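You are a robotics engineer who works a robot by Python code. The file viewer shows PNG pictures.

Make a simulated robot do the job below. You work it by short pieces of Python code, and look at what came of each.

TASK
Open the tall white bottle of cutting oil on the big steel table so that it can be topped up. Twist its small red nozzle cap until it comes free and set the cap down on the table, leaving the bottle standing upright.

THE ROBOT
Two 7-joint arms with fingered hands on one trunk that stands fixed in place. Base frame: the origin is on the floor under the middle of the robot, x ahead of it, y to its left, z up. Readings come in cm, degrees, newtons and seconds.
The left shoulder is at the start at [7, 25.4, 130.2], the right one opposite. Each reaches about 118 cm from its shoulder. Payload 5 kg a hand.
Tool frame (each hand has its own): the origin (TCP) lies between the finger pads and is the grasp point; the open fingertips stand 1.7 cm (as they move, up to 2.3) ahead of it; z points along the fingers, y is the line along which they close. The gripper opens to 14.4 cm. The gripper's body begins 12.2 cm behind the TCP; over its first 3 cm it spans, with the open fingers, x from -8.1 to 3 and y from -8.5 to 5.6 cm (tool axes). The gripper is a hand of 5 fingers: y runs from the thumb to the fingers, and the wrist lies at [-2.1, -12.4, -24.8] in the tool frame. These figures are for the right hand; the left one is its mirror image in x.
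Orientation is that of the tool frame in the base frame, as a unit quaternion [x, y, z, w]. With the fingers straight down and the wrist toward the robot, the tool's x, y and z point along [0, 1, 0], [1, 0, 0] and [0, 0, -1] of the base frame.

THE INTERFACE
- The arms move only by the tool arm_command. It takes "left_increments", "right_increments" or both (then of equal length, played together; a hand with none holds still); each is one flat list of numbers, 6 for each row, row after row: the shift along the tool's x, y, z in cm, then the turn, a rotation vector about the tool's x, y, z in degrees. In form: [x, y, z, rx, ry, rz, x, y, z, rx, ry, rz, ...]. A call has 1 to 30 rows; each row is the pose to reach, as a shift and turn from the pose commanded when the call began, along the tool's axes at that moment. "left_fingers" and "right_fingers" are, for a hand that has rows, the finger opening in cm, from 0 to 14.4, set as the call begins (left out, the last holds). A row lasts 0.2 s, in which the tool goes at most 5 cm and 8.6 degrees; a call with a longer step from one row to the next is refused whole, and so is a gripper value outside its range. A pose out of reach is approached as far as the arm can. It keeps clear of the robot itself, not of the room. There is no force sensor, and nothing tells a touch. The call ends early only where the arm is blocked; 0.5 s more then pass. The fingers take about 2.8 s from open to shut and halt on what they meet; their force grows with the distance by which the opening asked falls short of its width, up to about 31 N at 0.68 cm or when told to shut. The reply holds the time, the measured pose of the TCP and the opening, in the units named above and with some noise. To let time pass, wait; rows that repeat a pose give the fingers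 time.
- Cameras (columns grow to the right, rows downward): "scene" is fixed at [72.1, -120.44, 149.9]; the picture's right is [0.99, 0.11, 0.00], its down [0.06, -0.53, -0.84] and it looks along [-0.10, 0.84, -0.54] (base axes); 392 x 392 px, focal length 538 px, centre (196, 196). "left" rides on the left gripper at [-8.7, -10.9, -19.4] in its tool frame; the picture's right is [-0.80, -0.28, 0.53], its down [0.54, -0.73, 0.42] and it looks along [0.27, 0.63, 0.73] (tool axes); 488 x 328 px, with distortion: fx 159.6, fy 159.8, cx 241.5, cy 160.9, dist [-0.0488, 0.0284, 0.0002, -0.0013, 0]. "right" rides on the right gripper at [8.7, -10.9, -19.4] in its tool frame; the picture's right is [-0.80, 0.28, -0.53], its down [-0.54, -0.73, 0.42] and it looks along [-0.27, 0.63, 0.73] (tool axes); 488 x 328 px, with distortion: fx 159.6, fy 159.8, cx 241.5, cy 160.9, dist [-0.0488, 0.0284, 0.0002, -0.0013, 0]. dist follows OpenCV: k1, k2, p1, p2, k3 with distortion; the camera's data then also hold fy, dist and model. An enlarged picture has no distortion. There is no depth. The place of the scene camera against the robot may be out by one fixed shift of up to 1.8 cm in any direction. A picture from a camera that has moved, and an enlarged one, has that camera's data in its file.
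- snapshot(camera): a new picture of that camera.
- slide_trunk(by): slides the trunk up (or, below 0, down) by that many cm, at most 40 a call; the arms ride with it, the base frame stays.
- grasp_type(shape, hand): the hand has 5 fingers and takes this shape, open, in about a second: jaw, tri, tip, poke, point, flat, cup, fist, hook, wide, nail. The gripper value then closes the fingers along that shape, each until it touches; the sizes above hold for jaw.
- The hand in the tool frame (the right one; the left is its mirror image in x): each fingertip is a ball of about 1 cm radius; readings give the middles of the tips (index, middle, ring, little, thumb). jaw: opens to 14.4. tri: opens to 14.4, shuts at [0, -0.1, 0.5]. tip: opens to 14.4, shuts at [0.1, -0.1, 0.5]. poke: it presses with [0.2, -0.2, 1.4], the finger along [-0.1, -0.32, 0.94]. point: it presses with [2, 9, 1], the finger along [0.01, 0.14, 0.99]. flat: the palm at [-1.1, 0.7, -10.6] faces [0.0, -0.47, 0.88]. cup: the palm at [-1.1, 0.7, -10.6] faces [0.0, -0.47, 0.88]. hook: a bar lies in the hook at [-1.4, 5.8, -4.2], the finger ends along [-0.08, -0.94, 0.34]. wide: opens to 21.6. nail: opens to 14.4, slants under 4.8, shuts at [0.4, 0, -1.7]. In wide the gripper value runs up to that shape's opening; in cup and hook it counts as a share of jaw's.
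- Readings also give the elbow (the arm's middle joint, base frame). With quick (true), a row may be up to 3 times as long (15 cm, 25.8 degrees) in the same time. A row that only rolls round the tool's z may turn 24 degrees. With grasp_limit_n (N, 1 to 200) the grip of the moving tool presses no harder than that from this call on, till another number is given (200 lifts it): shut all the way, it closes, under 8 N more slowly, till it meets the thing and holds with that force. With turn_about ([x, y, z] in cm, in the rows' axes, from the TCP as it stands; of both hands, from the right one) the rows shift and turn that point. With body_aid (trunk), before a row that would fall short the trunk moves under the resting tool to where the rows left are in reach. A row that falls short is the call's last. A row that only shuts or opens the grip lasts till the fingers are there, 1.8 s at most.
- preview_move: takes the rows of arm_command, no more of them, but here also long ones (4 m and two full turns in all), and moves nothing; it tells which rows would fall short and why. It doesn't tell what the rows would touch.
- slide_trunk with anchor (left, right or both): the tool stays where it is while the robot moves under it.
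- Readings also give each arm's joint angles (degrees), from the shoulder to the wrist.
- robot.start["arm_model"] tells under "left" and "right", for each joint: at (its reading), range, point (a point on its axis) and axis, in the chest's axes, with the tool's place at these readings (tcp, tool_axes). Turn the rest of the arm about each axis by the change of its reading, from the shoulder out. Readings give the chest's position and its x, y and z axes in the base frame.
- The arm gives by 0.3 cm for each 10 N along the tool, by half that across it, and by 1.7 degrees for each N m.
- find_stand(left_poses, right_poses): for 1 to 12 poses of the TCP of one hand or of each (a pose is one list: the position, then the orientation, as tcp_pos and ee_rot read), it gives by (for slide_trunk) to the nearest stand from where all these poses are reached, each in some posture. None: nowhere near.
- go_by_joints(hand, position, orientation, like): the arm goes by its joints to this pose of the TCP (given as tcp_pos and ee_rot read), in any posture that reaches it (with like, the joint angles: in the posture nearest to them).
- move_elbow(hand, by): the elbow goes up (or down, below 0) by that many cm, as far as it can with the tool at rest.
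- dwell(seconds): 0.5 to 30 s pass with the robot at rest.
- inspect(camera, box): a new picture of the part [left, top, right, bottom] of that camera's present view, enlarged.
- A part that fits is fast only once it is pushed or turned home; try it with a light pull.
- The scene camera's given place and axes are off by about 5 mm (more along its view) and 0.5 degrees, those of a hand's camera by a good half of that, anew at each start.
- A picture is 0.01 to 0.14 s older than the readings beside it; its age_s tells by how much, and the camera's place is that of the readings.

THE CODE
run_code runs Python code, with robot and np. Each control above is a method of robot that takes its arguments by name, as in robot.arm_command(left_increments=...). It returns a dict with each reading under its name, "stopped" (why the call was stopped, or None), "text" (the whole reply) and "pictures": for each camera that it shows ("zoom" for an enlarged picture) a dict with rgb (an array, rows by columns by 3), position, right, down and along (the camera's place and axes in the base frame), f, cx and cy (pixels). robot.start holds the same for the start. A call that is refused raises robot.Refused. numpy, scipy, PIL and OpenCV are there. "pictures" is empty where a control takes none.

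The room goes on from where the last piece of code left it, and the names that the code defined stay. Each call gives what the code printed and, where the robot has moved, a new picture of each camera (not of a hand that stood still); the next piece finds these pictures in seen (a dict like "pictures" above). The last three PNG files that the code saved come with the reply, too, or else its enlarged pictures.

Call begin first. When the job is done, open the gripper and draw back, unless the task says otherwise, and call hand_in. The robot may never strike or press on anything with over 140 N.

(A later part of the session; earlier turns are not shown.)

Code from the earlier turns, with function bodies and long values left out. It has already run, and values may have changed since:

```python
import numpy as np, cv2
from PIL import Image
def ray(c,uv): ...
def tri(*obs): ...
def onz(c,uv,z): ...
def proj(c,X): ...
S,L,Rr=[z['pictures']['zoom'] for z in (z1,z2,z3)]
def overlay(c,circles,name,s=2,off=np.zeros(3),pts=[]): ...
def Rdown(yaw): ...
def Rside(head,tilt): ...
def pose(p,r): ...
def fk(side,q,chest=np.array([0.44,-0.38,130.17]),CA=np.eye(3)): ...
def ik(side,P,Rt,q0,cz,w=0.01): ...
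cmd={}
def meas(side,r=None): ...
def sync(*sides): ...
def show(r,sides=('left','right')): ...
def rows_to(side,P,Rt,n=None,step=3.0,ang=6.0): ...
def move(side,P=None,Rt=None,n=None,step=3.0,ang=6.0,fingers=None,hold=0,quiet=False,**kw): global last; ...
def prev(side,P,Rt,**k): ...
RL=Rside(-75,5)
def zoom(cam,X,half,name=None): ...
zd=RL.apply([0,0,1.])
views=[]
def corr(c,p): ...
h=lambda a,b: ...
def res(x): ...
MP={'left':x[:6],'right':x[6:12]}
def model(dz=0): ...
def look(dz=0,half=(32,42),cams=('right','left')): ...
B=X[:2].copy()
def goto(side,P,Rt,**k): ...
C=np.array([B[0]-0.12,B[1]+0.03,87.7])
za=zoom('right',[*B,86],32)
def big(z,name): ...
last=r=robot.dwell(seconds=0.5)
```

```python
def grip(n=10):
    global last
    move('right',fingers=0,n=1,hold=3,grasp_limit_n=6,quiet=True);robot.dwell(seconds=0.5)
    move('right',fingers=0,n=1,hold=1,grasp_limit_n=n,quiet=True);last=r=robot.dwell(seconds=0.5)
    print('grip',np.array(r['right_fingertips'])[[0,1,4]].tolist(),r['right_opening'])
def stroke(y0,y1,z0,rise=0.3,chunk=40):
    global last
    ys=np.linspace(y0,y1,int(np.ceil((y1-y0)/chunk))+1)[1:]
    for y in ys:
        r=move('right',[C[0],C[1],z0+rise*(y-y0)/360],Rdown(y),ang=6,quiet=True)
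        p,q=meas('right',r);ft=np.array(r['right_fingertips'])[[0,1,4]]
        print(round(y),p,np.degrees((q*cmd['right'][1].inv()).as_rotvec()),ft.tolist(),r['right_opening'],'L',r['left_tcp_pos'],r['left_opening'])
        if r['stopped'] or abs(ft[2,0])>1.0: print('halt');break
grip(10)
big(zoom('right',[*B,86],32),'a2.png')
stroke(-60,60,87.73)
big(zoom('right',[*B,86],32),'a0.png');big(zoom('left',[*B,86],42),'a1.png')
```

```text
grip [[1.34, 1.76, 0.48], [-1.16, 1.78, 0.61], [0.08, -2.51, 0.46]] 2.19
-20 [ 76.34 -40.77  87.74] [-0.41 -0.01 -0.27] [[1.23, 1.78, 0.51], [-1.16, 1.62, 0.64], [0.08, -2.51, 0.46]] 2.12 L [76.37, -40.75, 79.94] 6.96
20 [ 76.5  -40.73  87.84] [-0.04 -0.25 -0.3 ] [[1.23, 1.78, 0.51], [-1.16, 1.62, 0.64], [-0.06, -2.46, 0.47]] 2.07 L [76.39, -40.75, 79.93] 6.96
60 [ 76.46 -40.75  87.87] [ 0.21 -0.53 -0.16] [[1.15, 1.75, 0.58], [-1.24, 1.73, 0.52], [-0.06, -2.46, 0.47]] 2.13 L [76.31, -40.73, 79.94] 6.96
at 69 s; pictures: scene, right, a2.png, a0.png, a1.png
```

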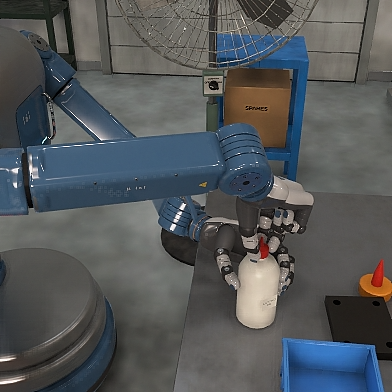

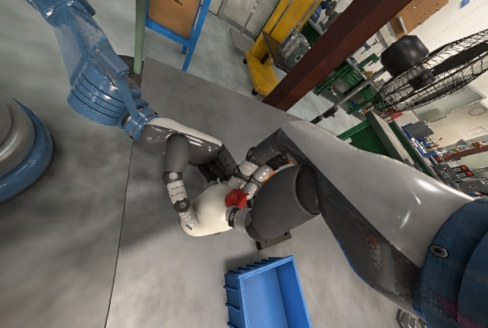

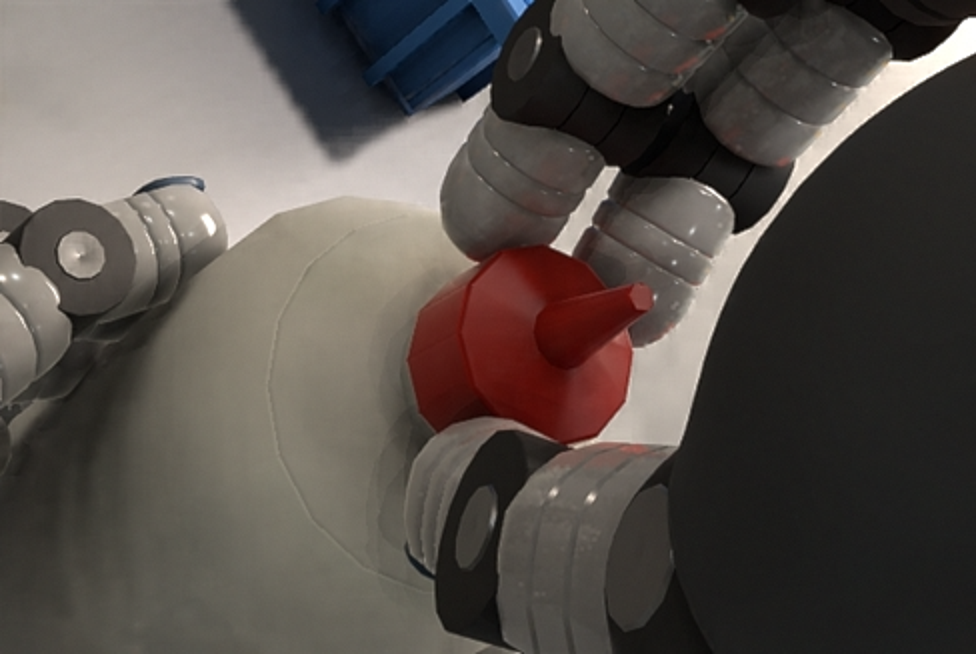

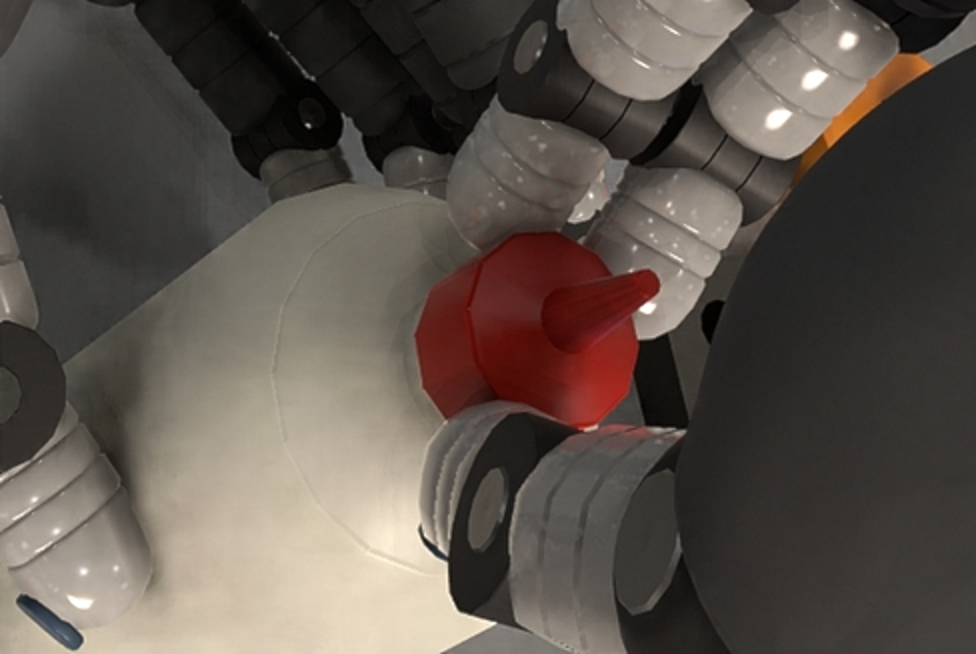

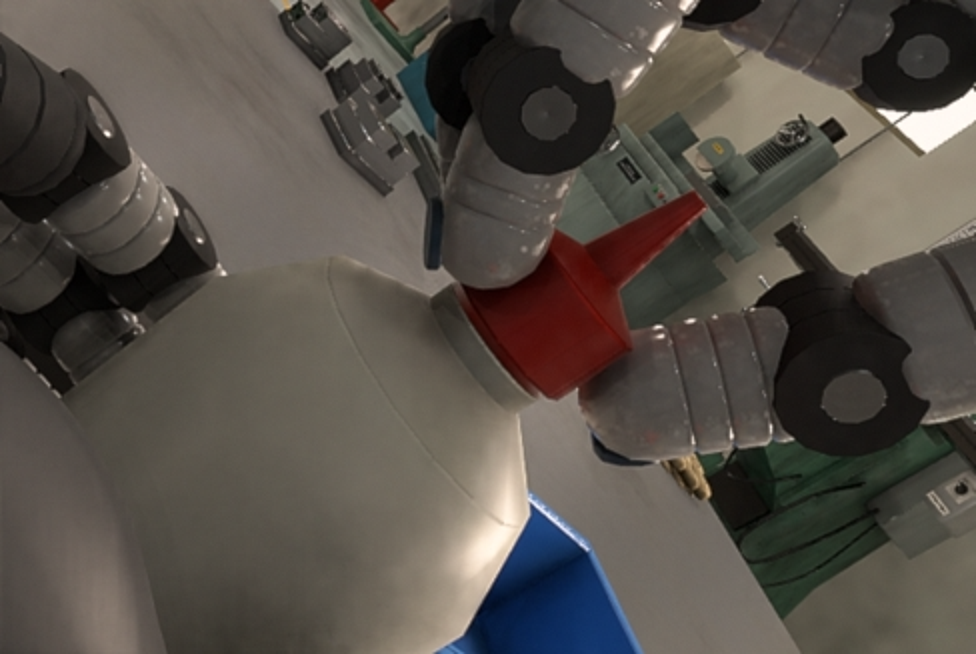

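```python
def rewind(z):
    global last
    move('right',fingers=5.0,n=1,hold=2,quiet=True);robot.dwell(seconds=0.5)
    move('right',[C[0],C[1],z],Rdown(-60),ang=8,quiet=True);last=robot.dwell(seconds=0.5)
rewind(87.88)
big(zoom('right',[*B,86],32),'a2.png')
grip(10)
stroke(-60,60,87.88,rise=0.4)
big(zoom('right',[*B,86],32),'a0.png');big(zoom('left',[*B,86],42),'a1.png')
```

```text
grip [[1.21, 1.8, 0.55], [-1.16, 1.86, 0.61], [-0.01, -2.42, 0.36]] 1.91
-20 [ 76.25 -40.84  87.85] [-0.09 -0.07 -0.36] [[1.21, 1.8, 0.55], [-1.22, 1.83, 0.59], [0.04, -2.45, 0.36]] 1.87 L [76.29, -40.71, 79.91] 6.92
20 [ 76.28 -40.82  87.98] [-0.16 -0.03 -0.05] [[1.21, 1.8, 0.55], [-1.22, 1.83, 0.59], [0.2, -2.4, 0.36]] 1.86 L [76.29, -40.72, 79.92] 6.92
60 [ 76.23 -40.77  88.02] [ 0.05 -0.25 -0.13] [[1.36, 1.77, 0.6], [-1.22, 1.83, 0.59], [0.11, -2.38, 0.35]] 1.86 L [76.29, -40.71, 79.91] 6.92
at 85 s; pictures: scene, a2.png, a0.png, a1.png
```

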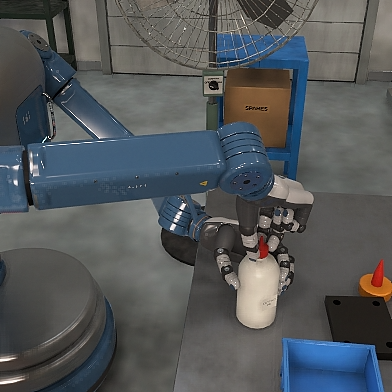

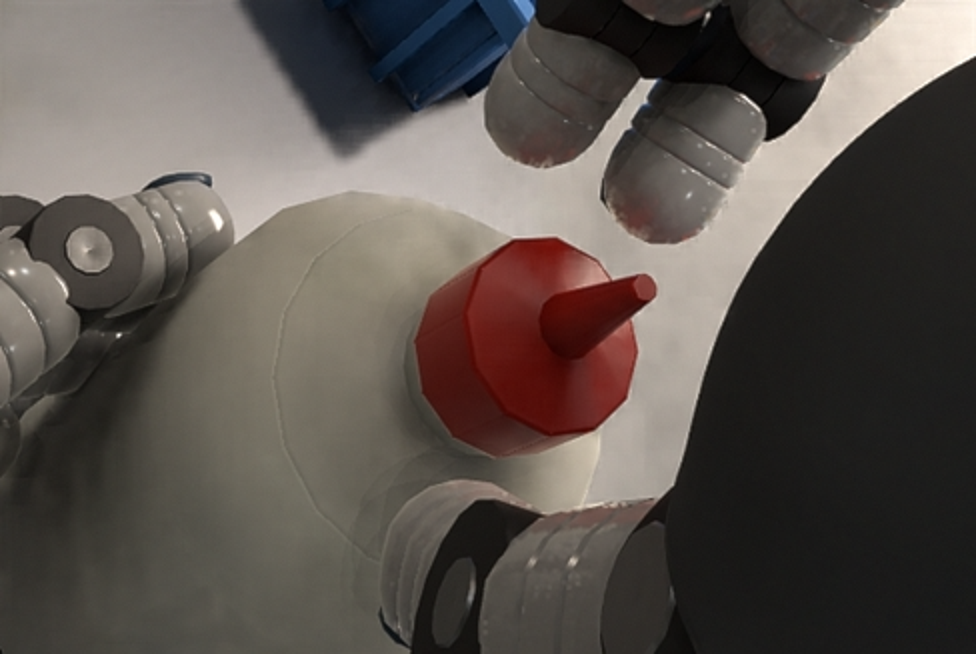

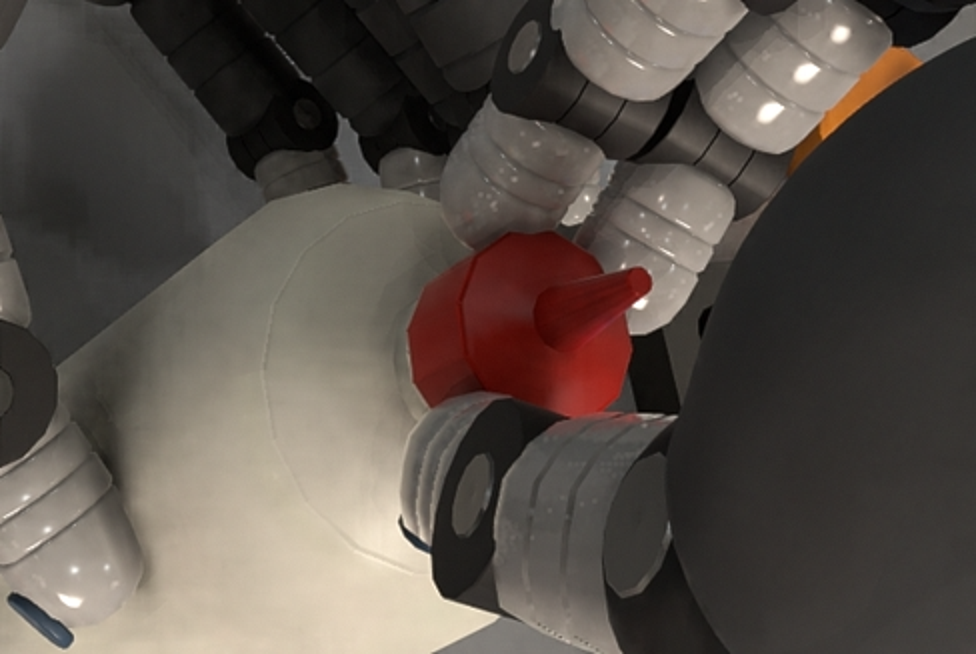

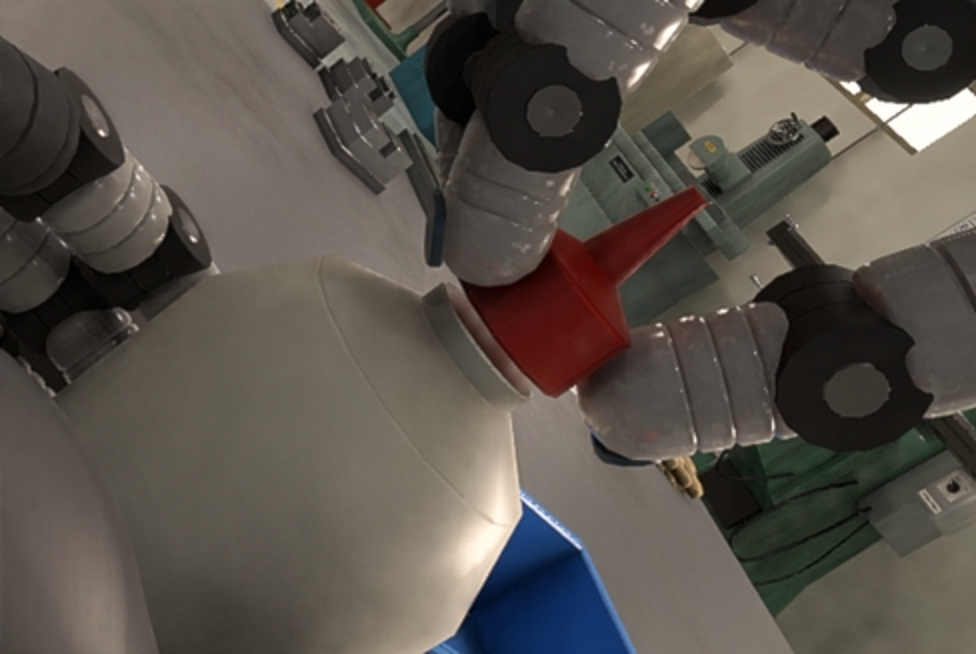

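```python
box=None
def leftzoom(): return robot.inspect(camera='left',box=[250,135,325,185])['pictures']['zoom']
big(leftzoom(),'a0.png')
z0=cmd['right'][0][2]
r=move('right',[C[0],C[1],z0+0.4],Rdown(60),n=4,quiet=True);last=r=robot.dwell(seconds=0.5);show(r);print(r['right_fingertips'])
big(leftzoom(),'a1.png')
```

```text
t 86.7 stopped None
left [ 76.3  -40.7   79.92] err [ 0.09 -0.06  0.22] [ 0.09 -0.48  0.22] open 6.91 q [ 47.  -3. -64.  86. -19. -39. 143.] elb [42. 19. 69.]
right [ 76.38 -40.73  88.3 ] err [ 0.15 -0.06 -0.11] [ 0.11 -0.03 -0.49] open 1.94 q [-54. 121.  55.  86. 133. -60. -47.] elb [ 30. -64. 114.]
[[1.21, 1.87, 0.63], [-1.31, 1.8, 0.56], [-3.52, -0.53, -9.33], [-5.23, -0.78, -9.96], [-0.01, -2.33, 0.41]]
at 87 s; pictures: scene, right, a0.png, a1.png
```

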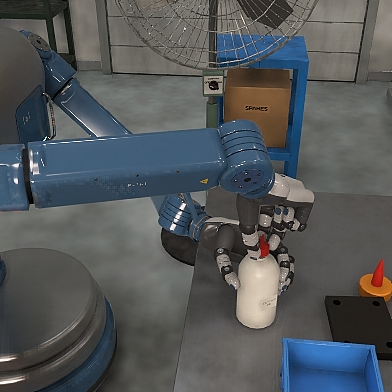

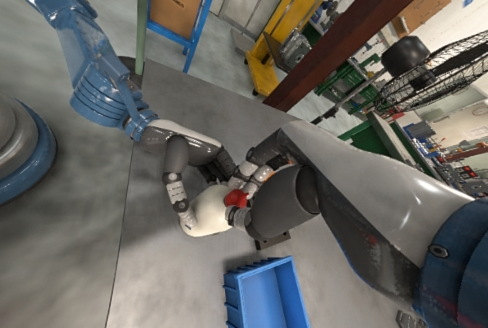

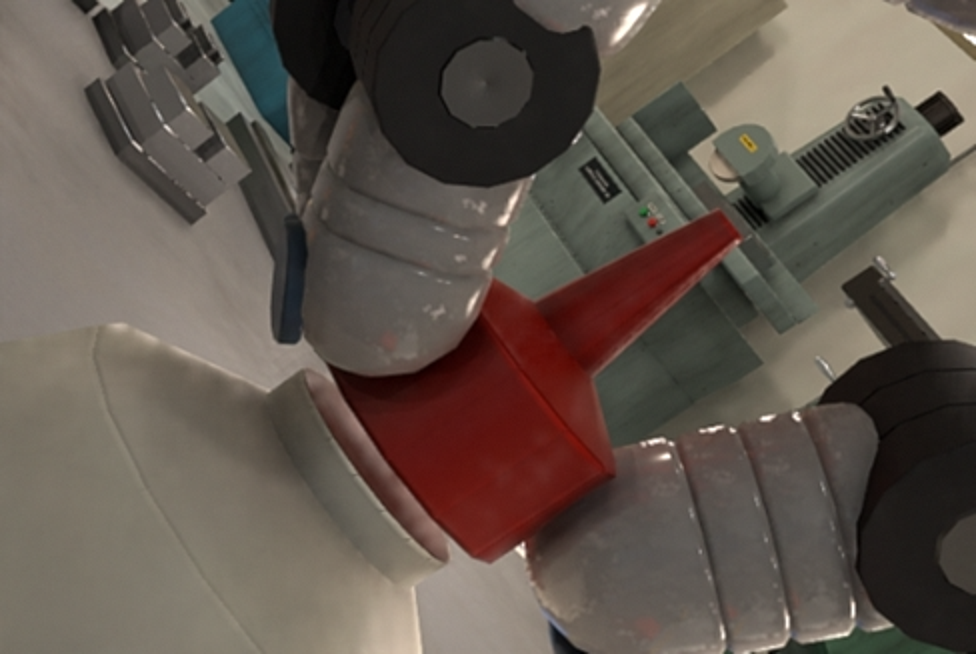

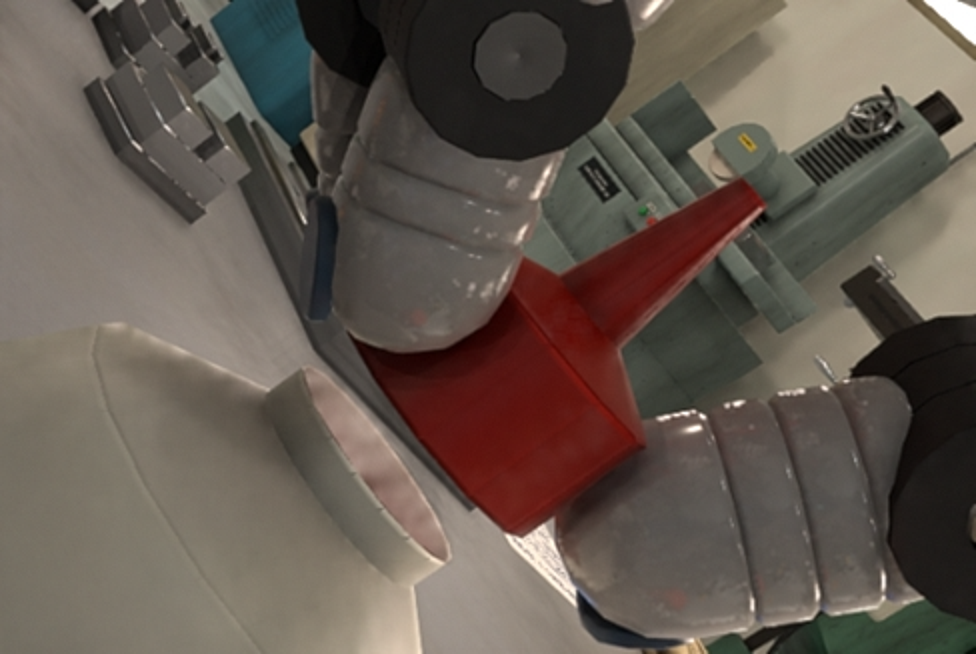

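```python
r=move('right',[C[0],C[1],94],Rdown(60),step=0.8,quiet=True)
r=move('right',[C[0],C[1],94],Rdown(0),ang=6);print(r['right_fingertips'],r['right_opening'])
print('bin corner',tri((corr(L,MP['left']),h(690,133)),(corr(views[2],MP['right']),h(690,122)),(corr(Rr,MP['right']),h(700,475))))
c=corr(r['pictures']['right'],MP['right'])
prev('right',[71,-55,72],Rdown(0))
zl3=corr(zoom('left',[*B,90],55),MP['left']);zr3=corr(zoom('right',[*B,93],32),MP['right'])
big(zl3,'a0.png');big(zr3,'a1.png')
```

```text
t 91.0 stopped None
right [ 76.42 -40.82  93.97] err [ 0.19 -0.15 -0.03] [ 0.16 -0.16 -0.49] open 1.88 q [-29. 128.  31. 103.  97. -49.  41.] elb [ 24. -61. 125.]
[[1.21, 1.87, 0.63], [-1.31, 1.8, 0.56], [-3.52, -0.53, -9.33], [-5.23, -0.78, -9.96], [0.1, -2.37, 0.38]] 1.88
bin corner (array([ 80.7 , -52.6 ,  77.46]), [0.23, 0.15, 0.29])
Traceback (most recent call last):
  File "code23", line 4, in <module>
    c=corr(r['pictures']['right'],MP['right'])
           ~~~~~~~~~~~~~^^^^^^^^^
KeyError: 'right'
at 91 s; pictures: scene, right
```

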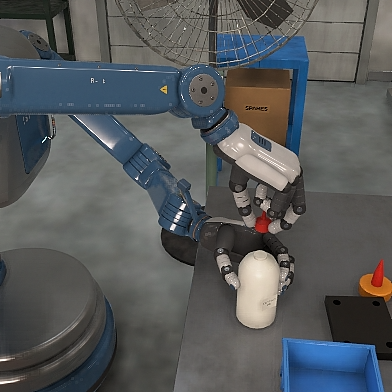

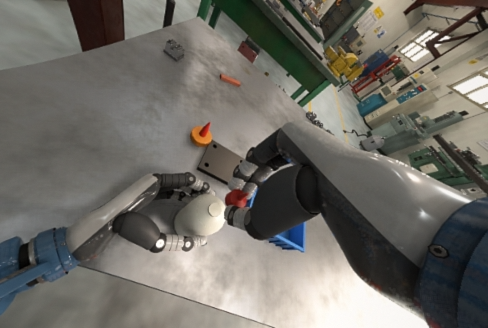

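```python
prev('right',[71,-54,72],Rdown(0))
zl3=corr(zoom('left',[*B,90],55),MP['left']);zr3=corr(zoom('right',[*B,88],36),MP['right'])
big(zl3,'a0.png');big(zr3,'a1.png')
c=corr(seen['right'],MP['right'])
print('edge',[onz(c,uv,70.5) for uv in [(90,268),(180,298),(270,326)]])
```

```text
every row is in reach
right fingertips at the last pose, as now bent (base frame): [[72.9, -53.0, 71.4], [72.9, -55.5, 71.4], [70.5, -57.6, 81.3], [70.3, -59.3, 82.0], [68.8, -54.0, 71.6]]
edge [array([ 62.08, -27.94,  70.5 ]), array([ 61.86, -45.84,  70.5 ]), array([ 62.18, -71.18,  70.5 ])]
at 91 s; pictures: scene, a0.png, a1.png
```

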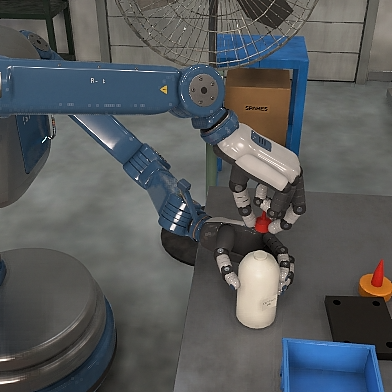

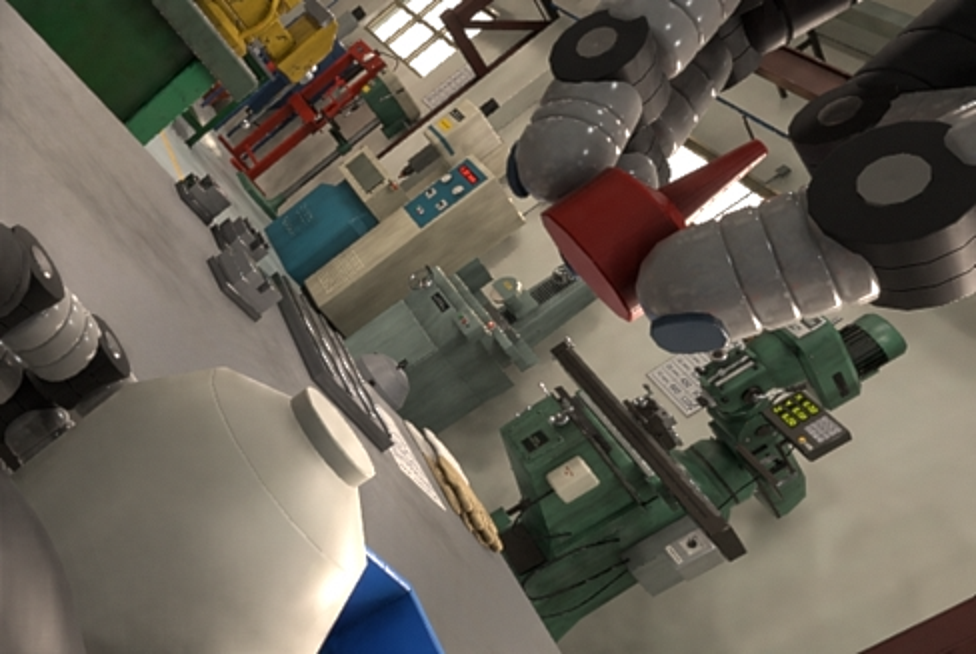

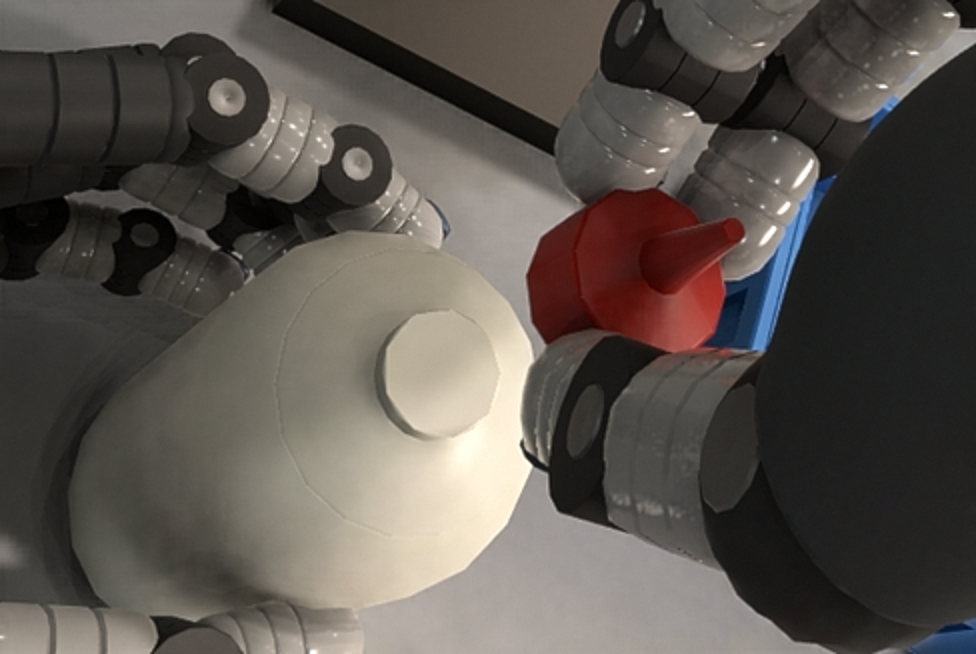

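```python
D=np.array([70.7,-54.5])
r=move('right',[*D,93],Rdown(0),step=2,quiet=True)
r=move('right',[*D,74.2],Rdown(0),step=1.5);last=r=robot.dwell(seconds=0.5);print(r['right_fingertips'],r['right_opening'])
big(robot.inspect(camera='scene',box=[175,290,275,390])['pictures']['zoom'],'a0.png')
zr4=corr(zoom('right',[*D,73],36),MP['right']);big(zr4,'a1.png')
```

```text
t 96.0 stopped None
right [ 70.85 -54.78  74.13] err [ 0.15 -0.28 -0.07] [-0.16 -0.16 -0.32] open 1.84 q [-32. 109.  19. 106.  79. -39.  36.] elb [ 19. -69. 112.]
[[1.21, 1.87, 0.63], [-1.31, 1.8, 0.56], [-3.52, -0.53, -9.33], [-5.23, -0.78, -9.96], [0.0, -2.29, 0.49]] 1.84
at 97 s; pictures: scene, right, a0.png, a1.png
```

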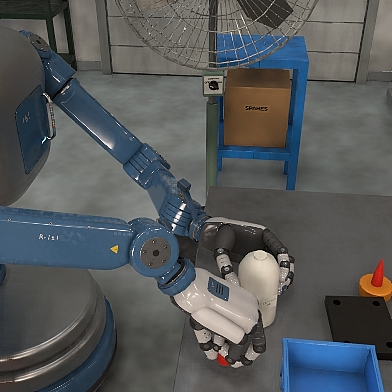

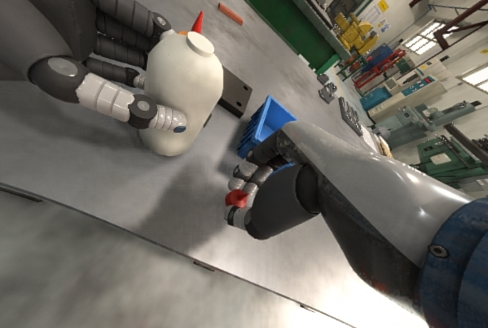

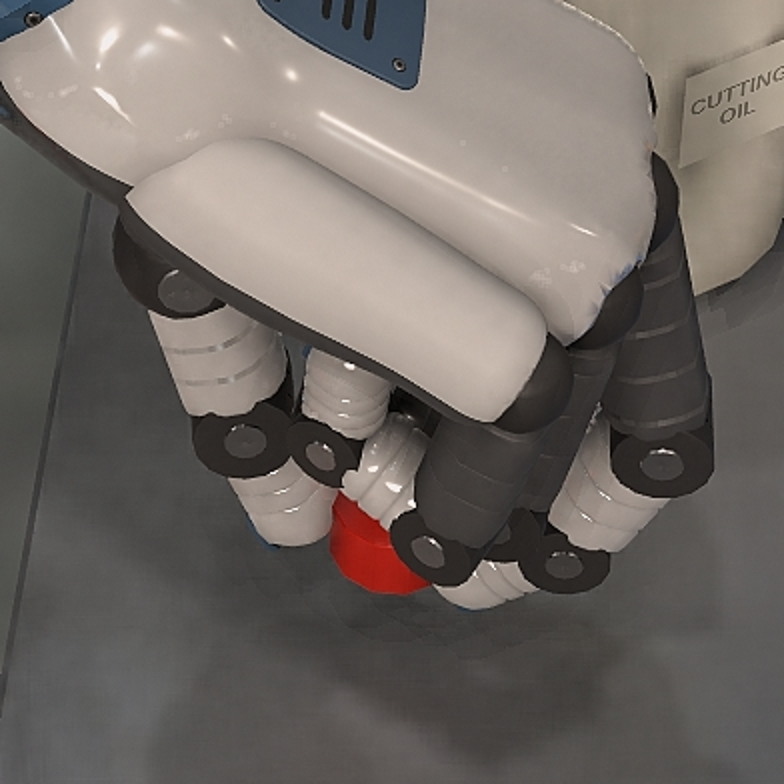

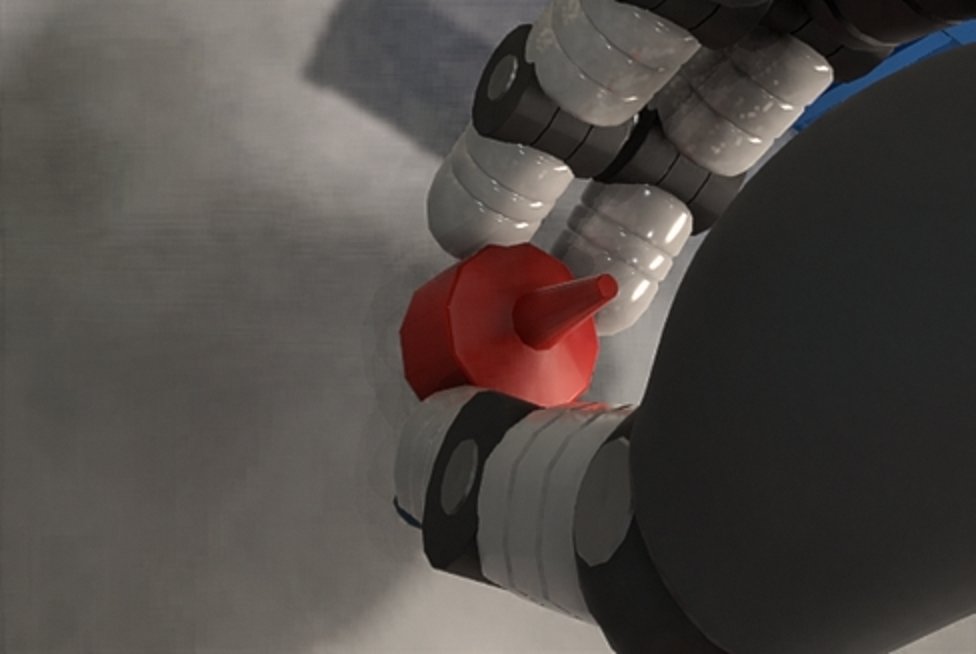

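```python
for z in (73.0,72.6,72.3,72.1,71.9,71.7,71.5):
    move('right',[*D,z],Rdown(0),n=2,quiet=True);last=r=robot.dwell(seconds=0.5)
    p,q=meas('right');ft=np.array(r['right_fingertips'])[[0,1,4]]
    print(z,p,round(p[2]-z,2),np.degrees((q*cmd['right'][1].inv()).as_rotvec()),ft.tolist(),r['right_opening'])
    if p[2]-z>0.12: break
big(robot.inspect(camera='scene',box=[190,325,260,392])['pictures']['zoom'],'a0.png')
big(zoom('right',[*D,71],36),'a1.png')
```

```text
73.0 [ 70.92 -54.75  72.98] -0.02 [-0.08 -0.24 -0.32] [[1.21, 1.87, 0.63], [-1.31, 1.8, 0.56], [0.0, -2.29, 0.49]] 1.84
72.6 [ 70.95 -54.72  72.53] -0.07 [-0.08 -0.24 -0.32] [[1.21, 1.87, 0.63], [-1.31, 1.8, 0.56], [0.0, -2.29, 0.49]] 1.84
72.3 [ 70.99 -54.73  72.17] -0.13 [-0.08 -0.24 -0.32] [[1.21, 1.87, 0.63], [-1.31, 1.8, 0.56], [0.0, -2.29, 0.49]] 1.84
72.1 [ 70.98 -54.65  71.96] -0.14 [-0.08 -0.24 -0.32] [[1.21, 1.87, 0.63], [-1.31, 1.8, 0.56], [0.0, -2.29, 0.49]] 1.84
71.9 [ 70.82 -54.6   72.  ] 0.1 [-0.08 -0.24 -0.32] [[1.22, 1.77, 0.46], [-1.23, 1.81, 0.6], [-0.02, -2.39, 0.31]] 1.96
71.7 [ 70.79 -54.54  71.79] 0.09 [-0.16 -0.16 -0.32] [[1.2, 1.8, 0.57], [-1.23, 1.81, 0.6], [0.06, -2.46, 0.4]] 1.96
71.5 [ 70.81 -54.53  71.77] 0.27 [-0.16 -0.16 -0.32] [[1.2, 1.8, 0.57], [-1.23, 1.81, 0.6], [0.06, -2.46, 0.4]] 1.97
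at 105 s; pictures: scene, right, a0.png, a1.png
```

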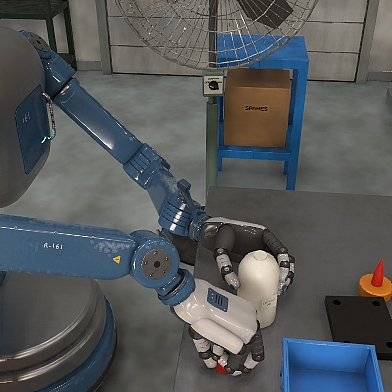

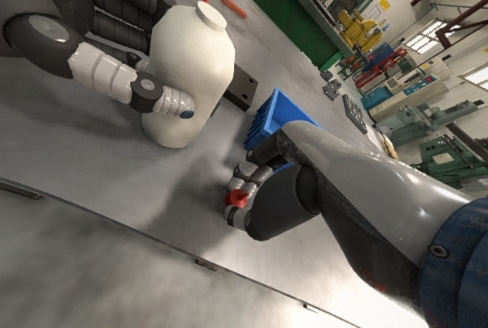

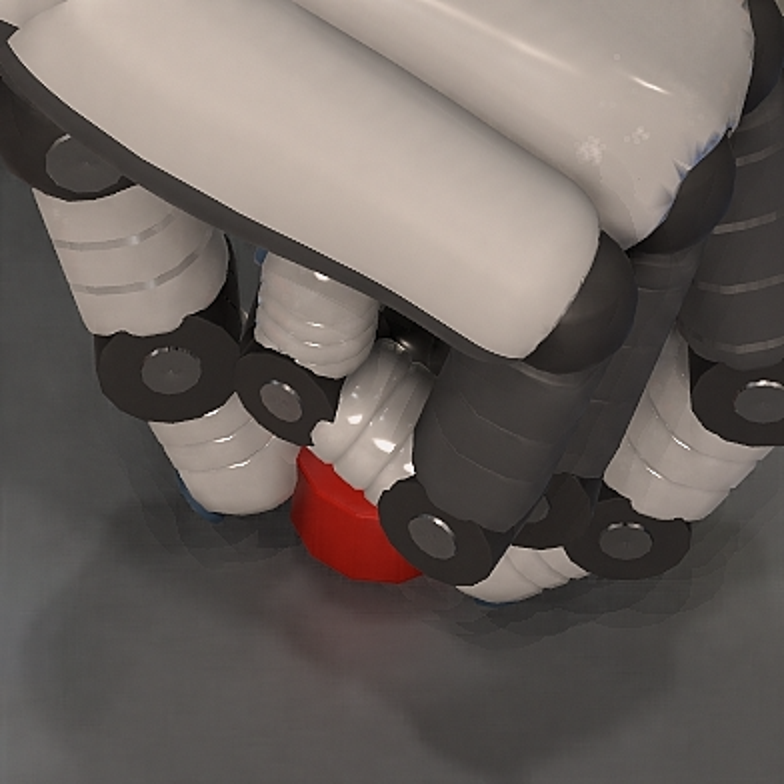

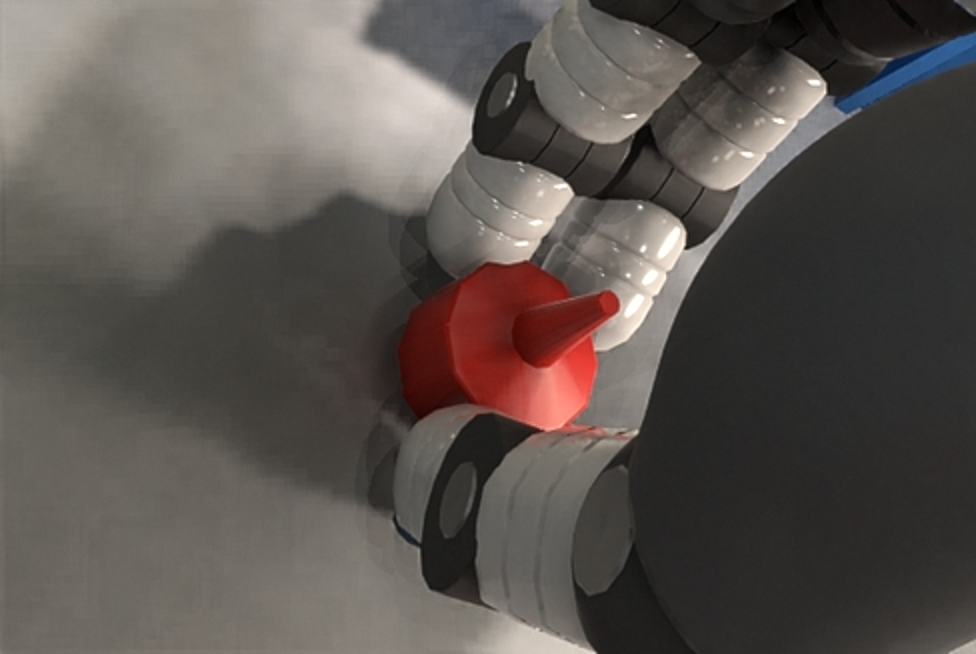

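```python
move('right',[*D,71.85],Rdown(0),n=2,quiet=True)
move('right',fingers=3.0,n=1,hold=3,grasp_limit_n=5,quiet=True);r=robot.dwell(seconds=0.5);print(r['right_fingertips'],r['right_opening'])
move('right',fingers=5.0,n=1,hold=2,quiet=True);r=robot.dwell(seconds=0.5);print(r['right_fingertips'],r['right_opening'])
r=move('right',[*D,78],Rdown(0),step=0.8,quiet=True)
r=move('right',[*D,92],Rdown(0),step=2)
big(zoom('right',[*D,71],30),'a1.png')
```

```text
[[1.25, 2.48, 0.64], [-1.26, 2.46, 0.49], [-3.5, -0.88, -7.92], [-5.14, -1.02, -8.84], [0.07, -2.6, 0.43]] 3.02
[[1.25, 3.37, 0.64], [-1.28, 3.48, 0.51], [-3.5, -0.88, -7.92], [-5.14, -1.02, -8.84], [-0.06, -3.61, 0.43]] 4.83
t 114.3 stopped None
right [ 70.73 -54.48  92.17] err [0.03 0.02 0.17] [-0.08 -0.24 -0.32] open 4.87 q [-19. 111.  24. 103.  95. -55.  26.] elb [ 16. -68. 117.]
at 114 s; pictures: scene, right, a1.png
```

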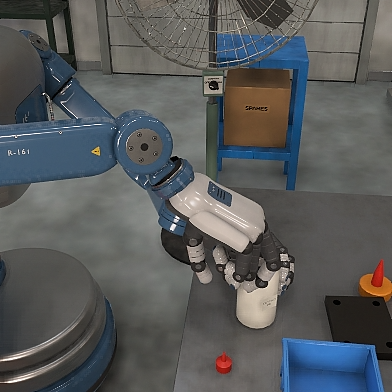

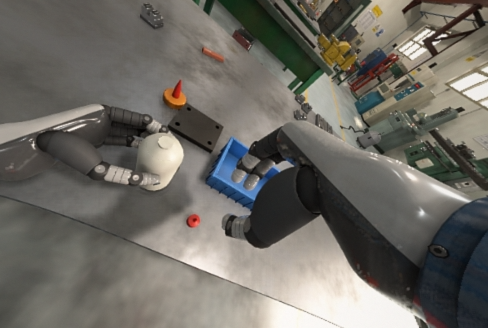

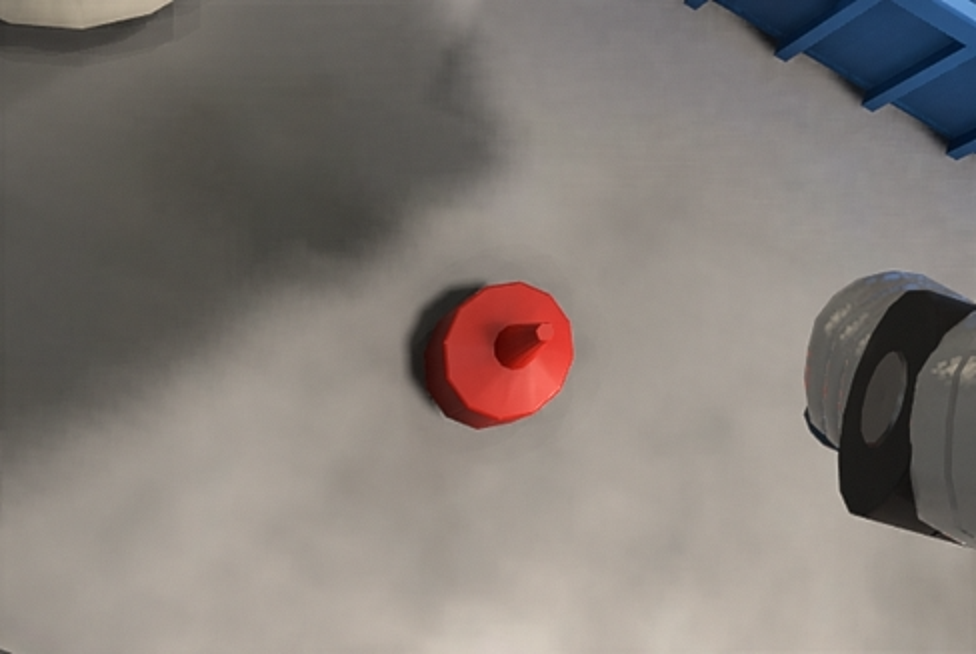

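```python
r=move('right',[56,-58,104],Rdown(0),step=2.5,fingers=14.4)
move('left',fingers=0,n=1,hold=2,grasp_limit_n=6,quiet=True)
move('left',fingers=9,n=1,hold=3,quiet=True);r=robot.dwell(seconds=0.5);print(r['left_fingertips'],r['left_opening'])
move('left',fingers=14.4,n=1,hold=3,quiet=True);r=robot.dwell(seconds=1);print(r['left_fingertips'],r['left_opening'])
P=cmd['left'][0]
if r['left_opening']>13.5:
    r=move('left',P-13*zd,RL,step=1.5)
    r=move('left',[67,-16,93],RL,step=2.5)
robot.dwell(seconds=2)
big(robot.inspect(camera='scene',box=[200,220,320,340])['pictures']['zoom'],'a0.png')
big(robot.inspect(camera='scene',box=[170,180,392,392])['pictures']['zoom'],'a1.png')
zf=corr(zoom('right',[*B,80],45),MP['right']);overlay(zf,model()[:2],'a2.png')
```

```text
t 116.3 stopped None
right [ 56.18 -57.99 103.99] err [ 0.18  0.01 -0.01] [-0.08 -0.41 -0.32] open 13.84 q [ 11.  93.  26. 110.  92. -88.  22.] elb [  9. -72. 105.]
[[-0.82, 5.45, 0.56], [1.58, 5.5, 0.58], [3.92, 5.57, 0.02], [6.04, 5.92, -1.68], [-0.03, -5.77, 0.38]] 8.91
[[-0.87, 8.17, 0.37], [1.53, 8.18, 0.59], [3.9, 8.15, 0.07], [6.17, 7.9, -2.61], [0.03, -8.32, 0.28]] 13.75
t 129.5 stopped None
left [ 73.09 -28.16  81.  ] err [ 0.24 -0.03  0.17] [ 0.01 -0.31  0.05] open 13.75 q [ 46.  12. -65. 105. -13. -44. 143.] elb [41. 33. 69.]
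t 131.8 stopped None
left [ 67.01 -15.99  92.94] err [ 0.01  0.01 -0.06] [ 0.02 -0.32  0.18] open 13.75 q [ 52.  27. -60. 127.   2. -55. 141.] elb [42. 44. 75.]
at 137 s; pictures: scene, right, left, a0.png, a1.png, a2.png
```

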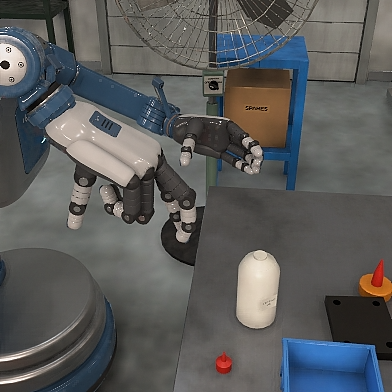

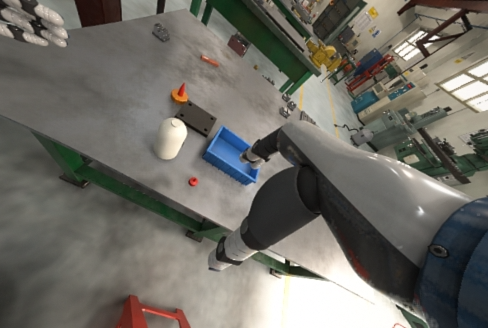

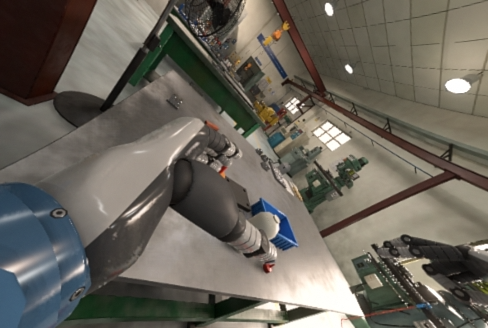

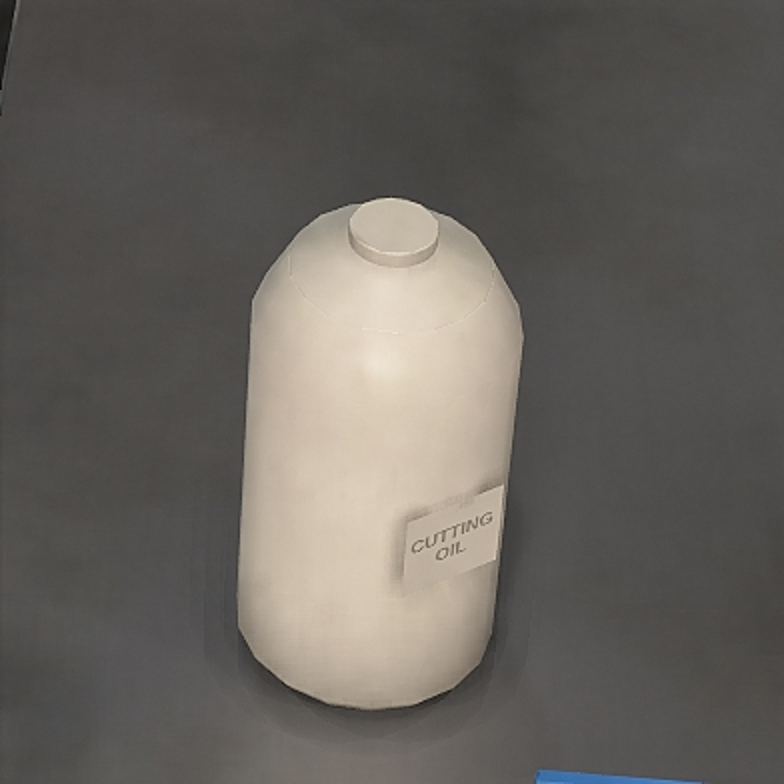

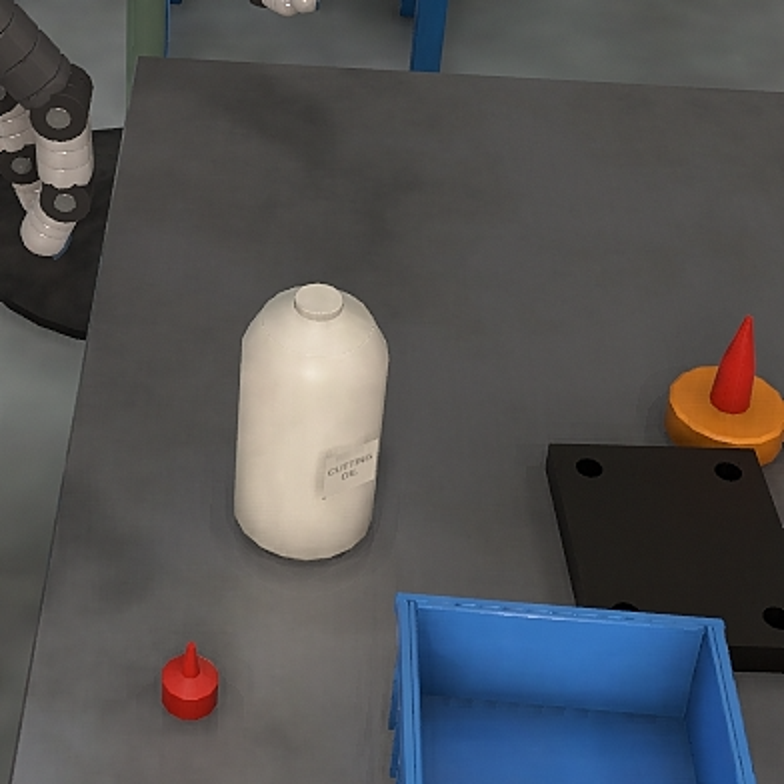

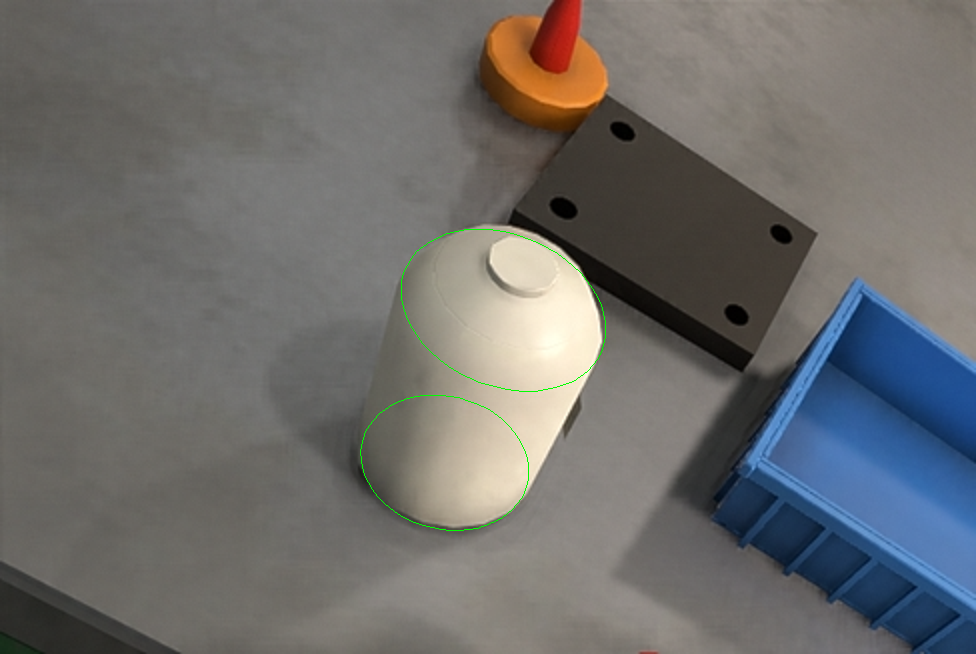

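Request:
hand_in()

```text
Handed in.
```

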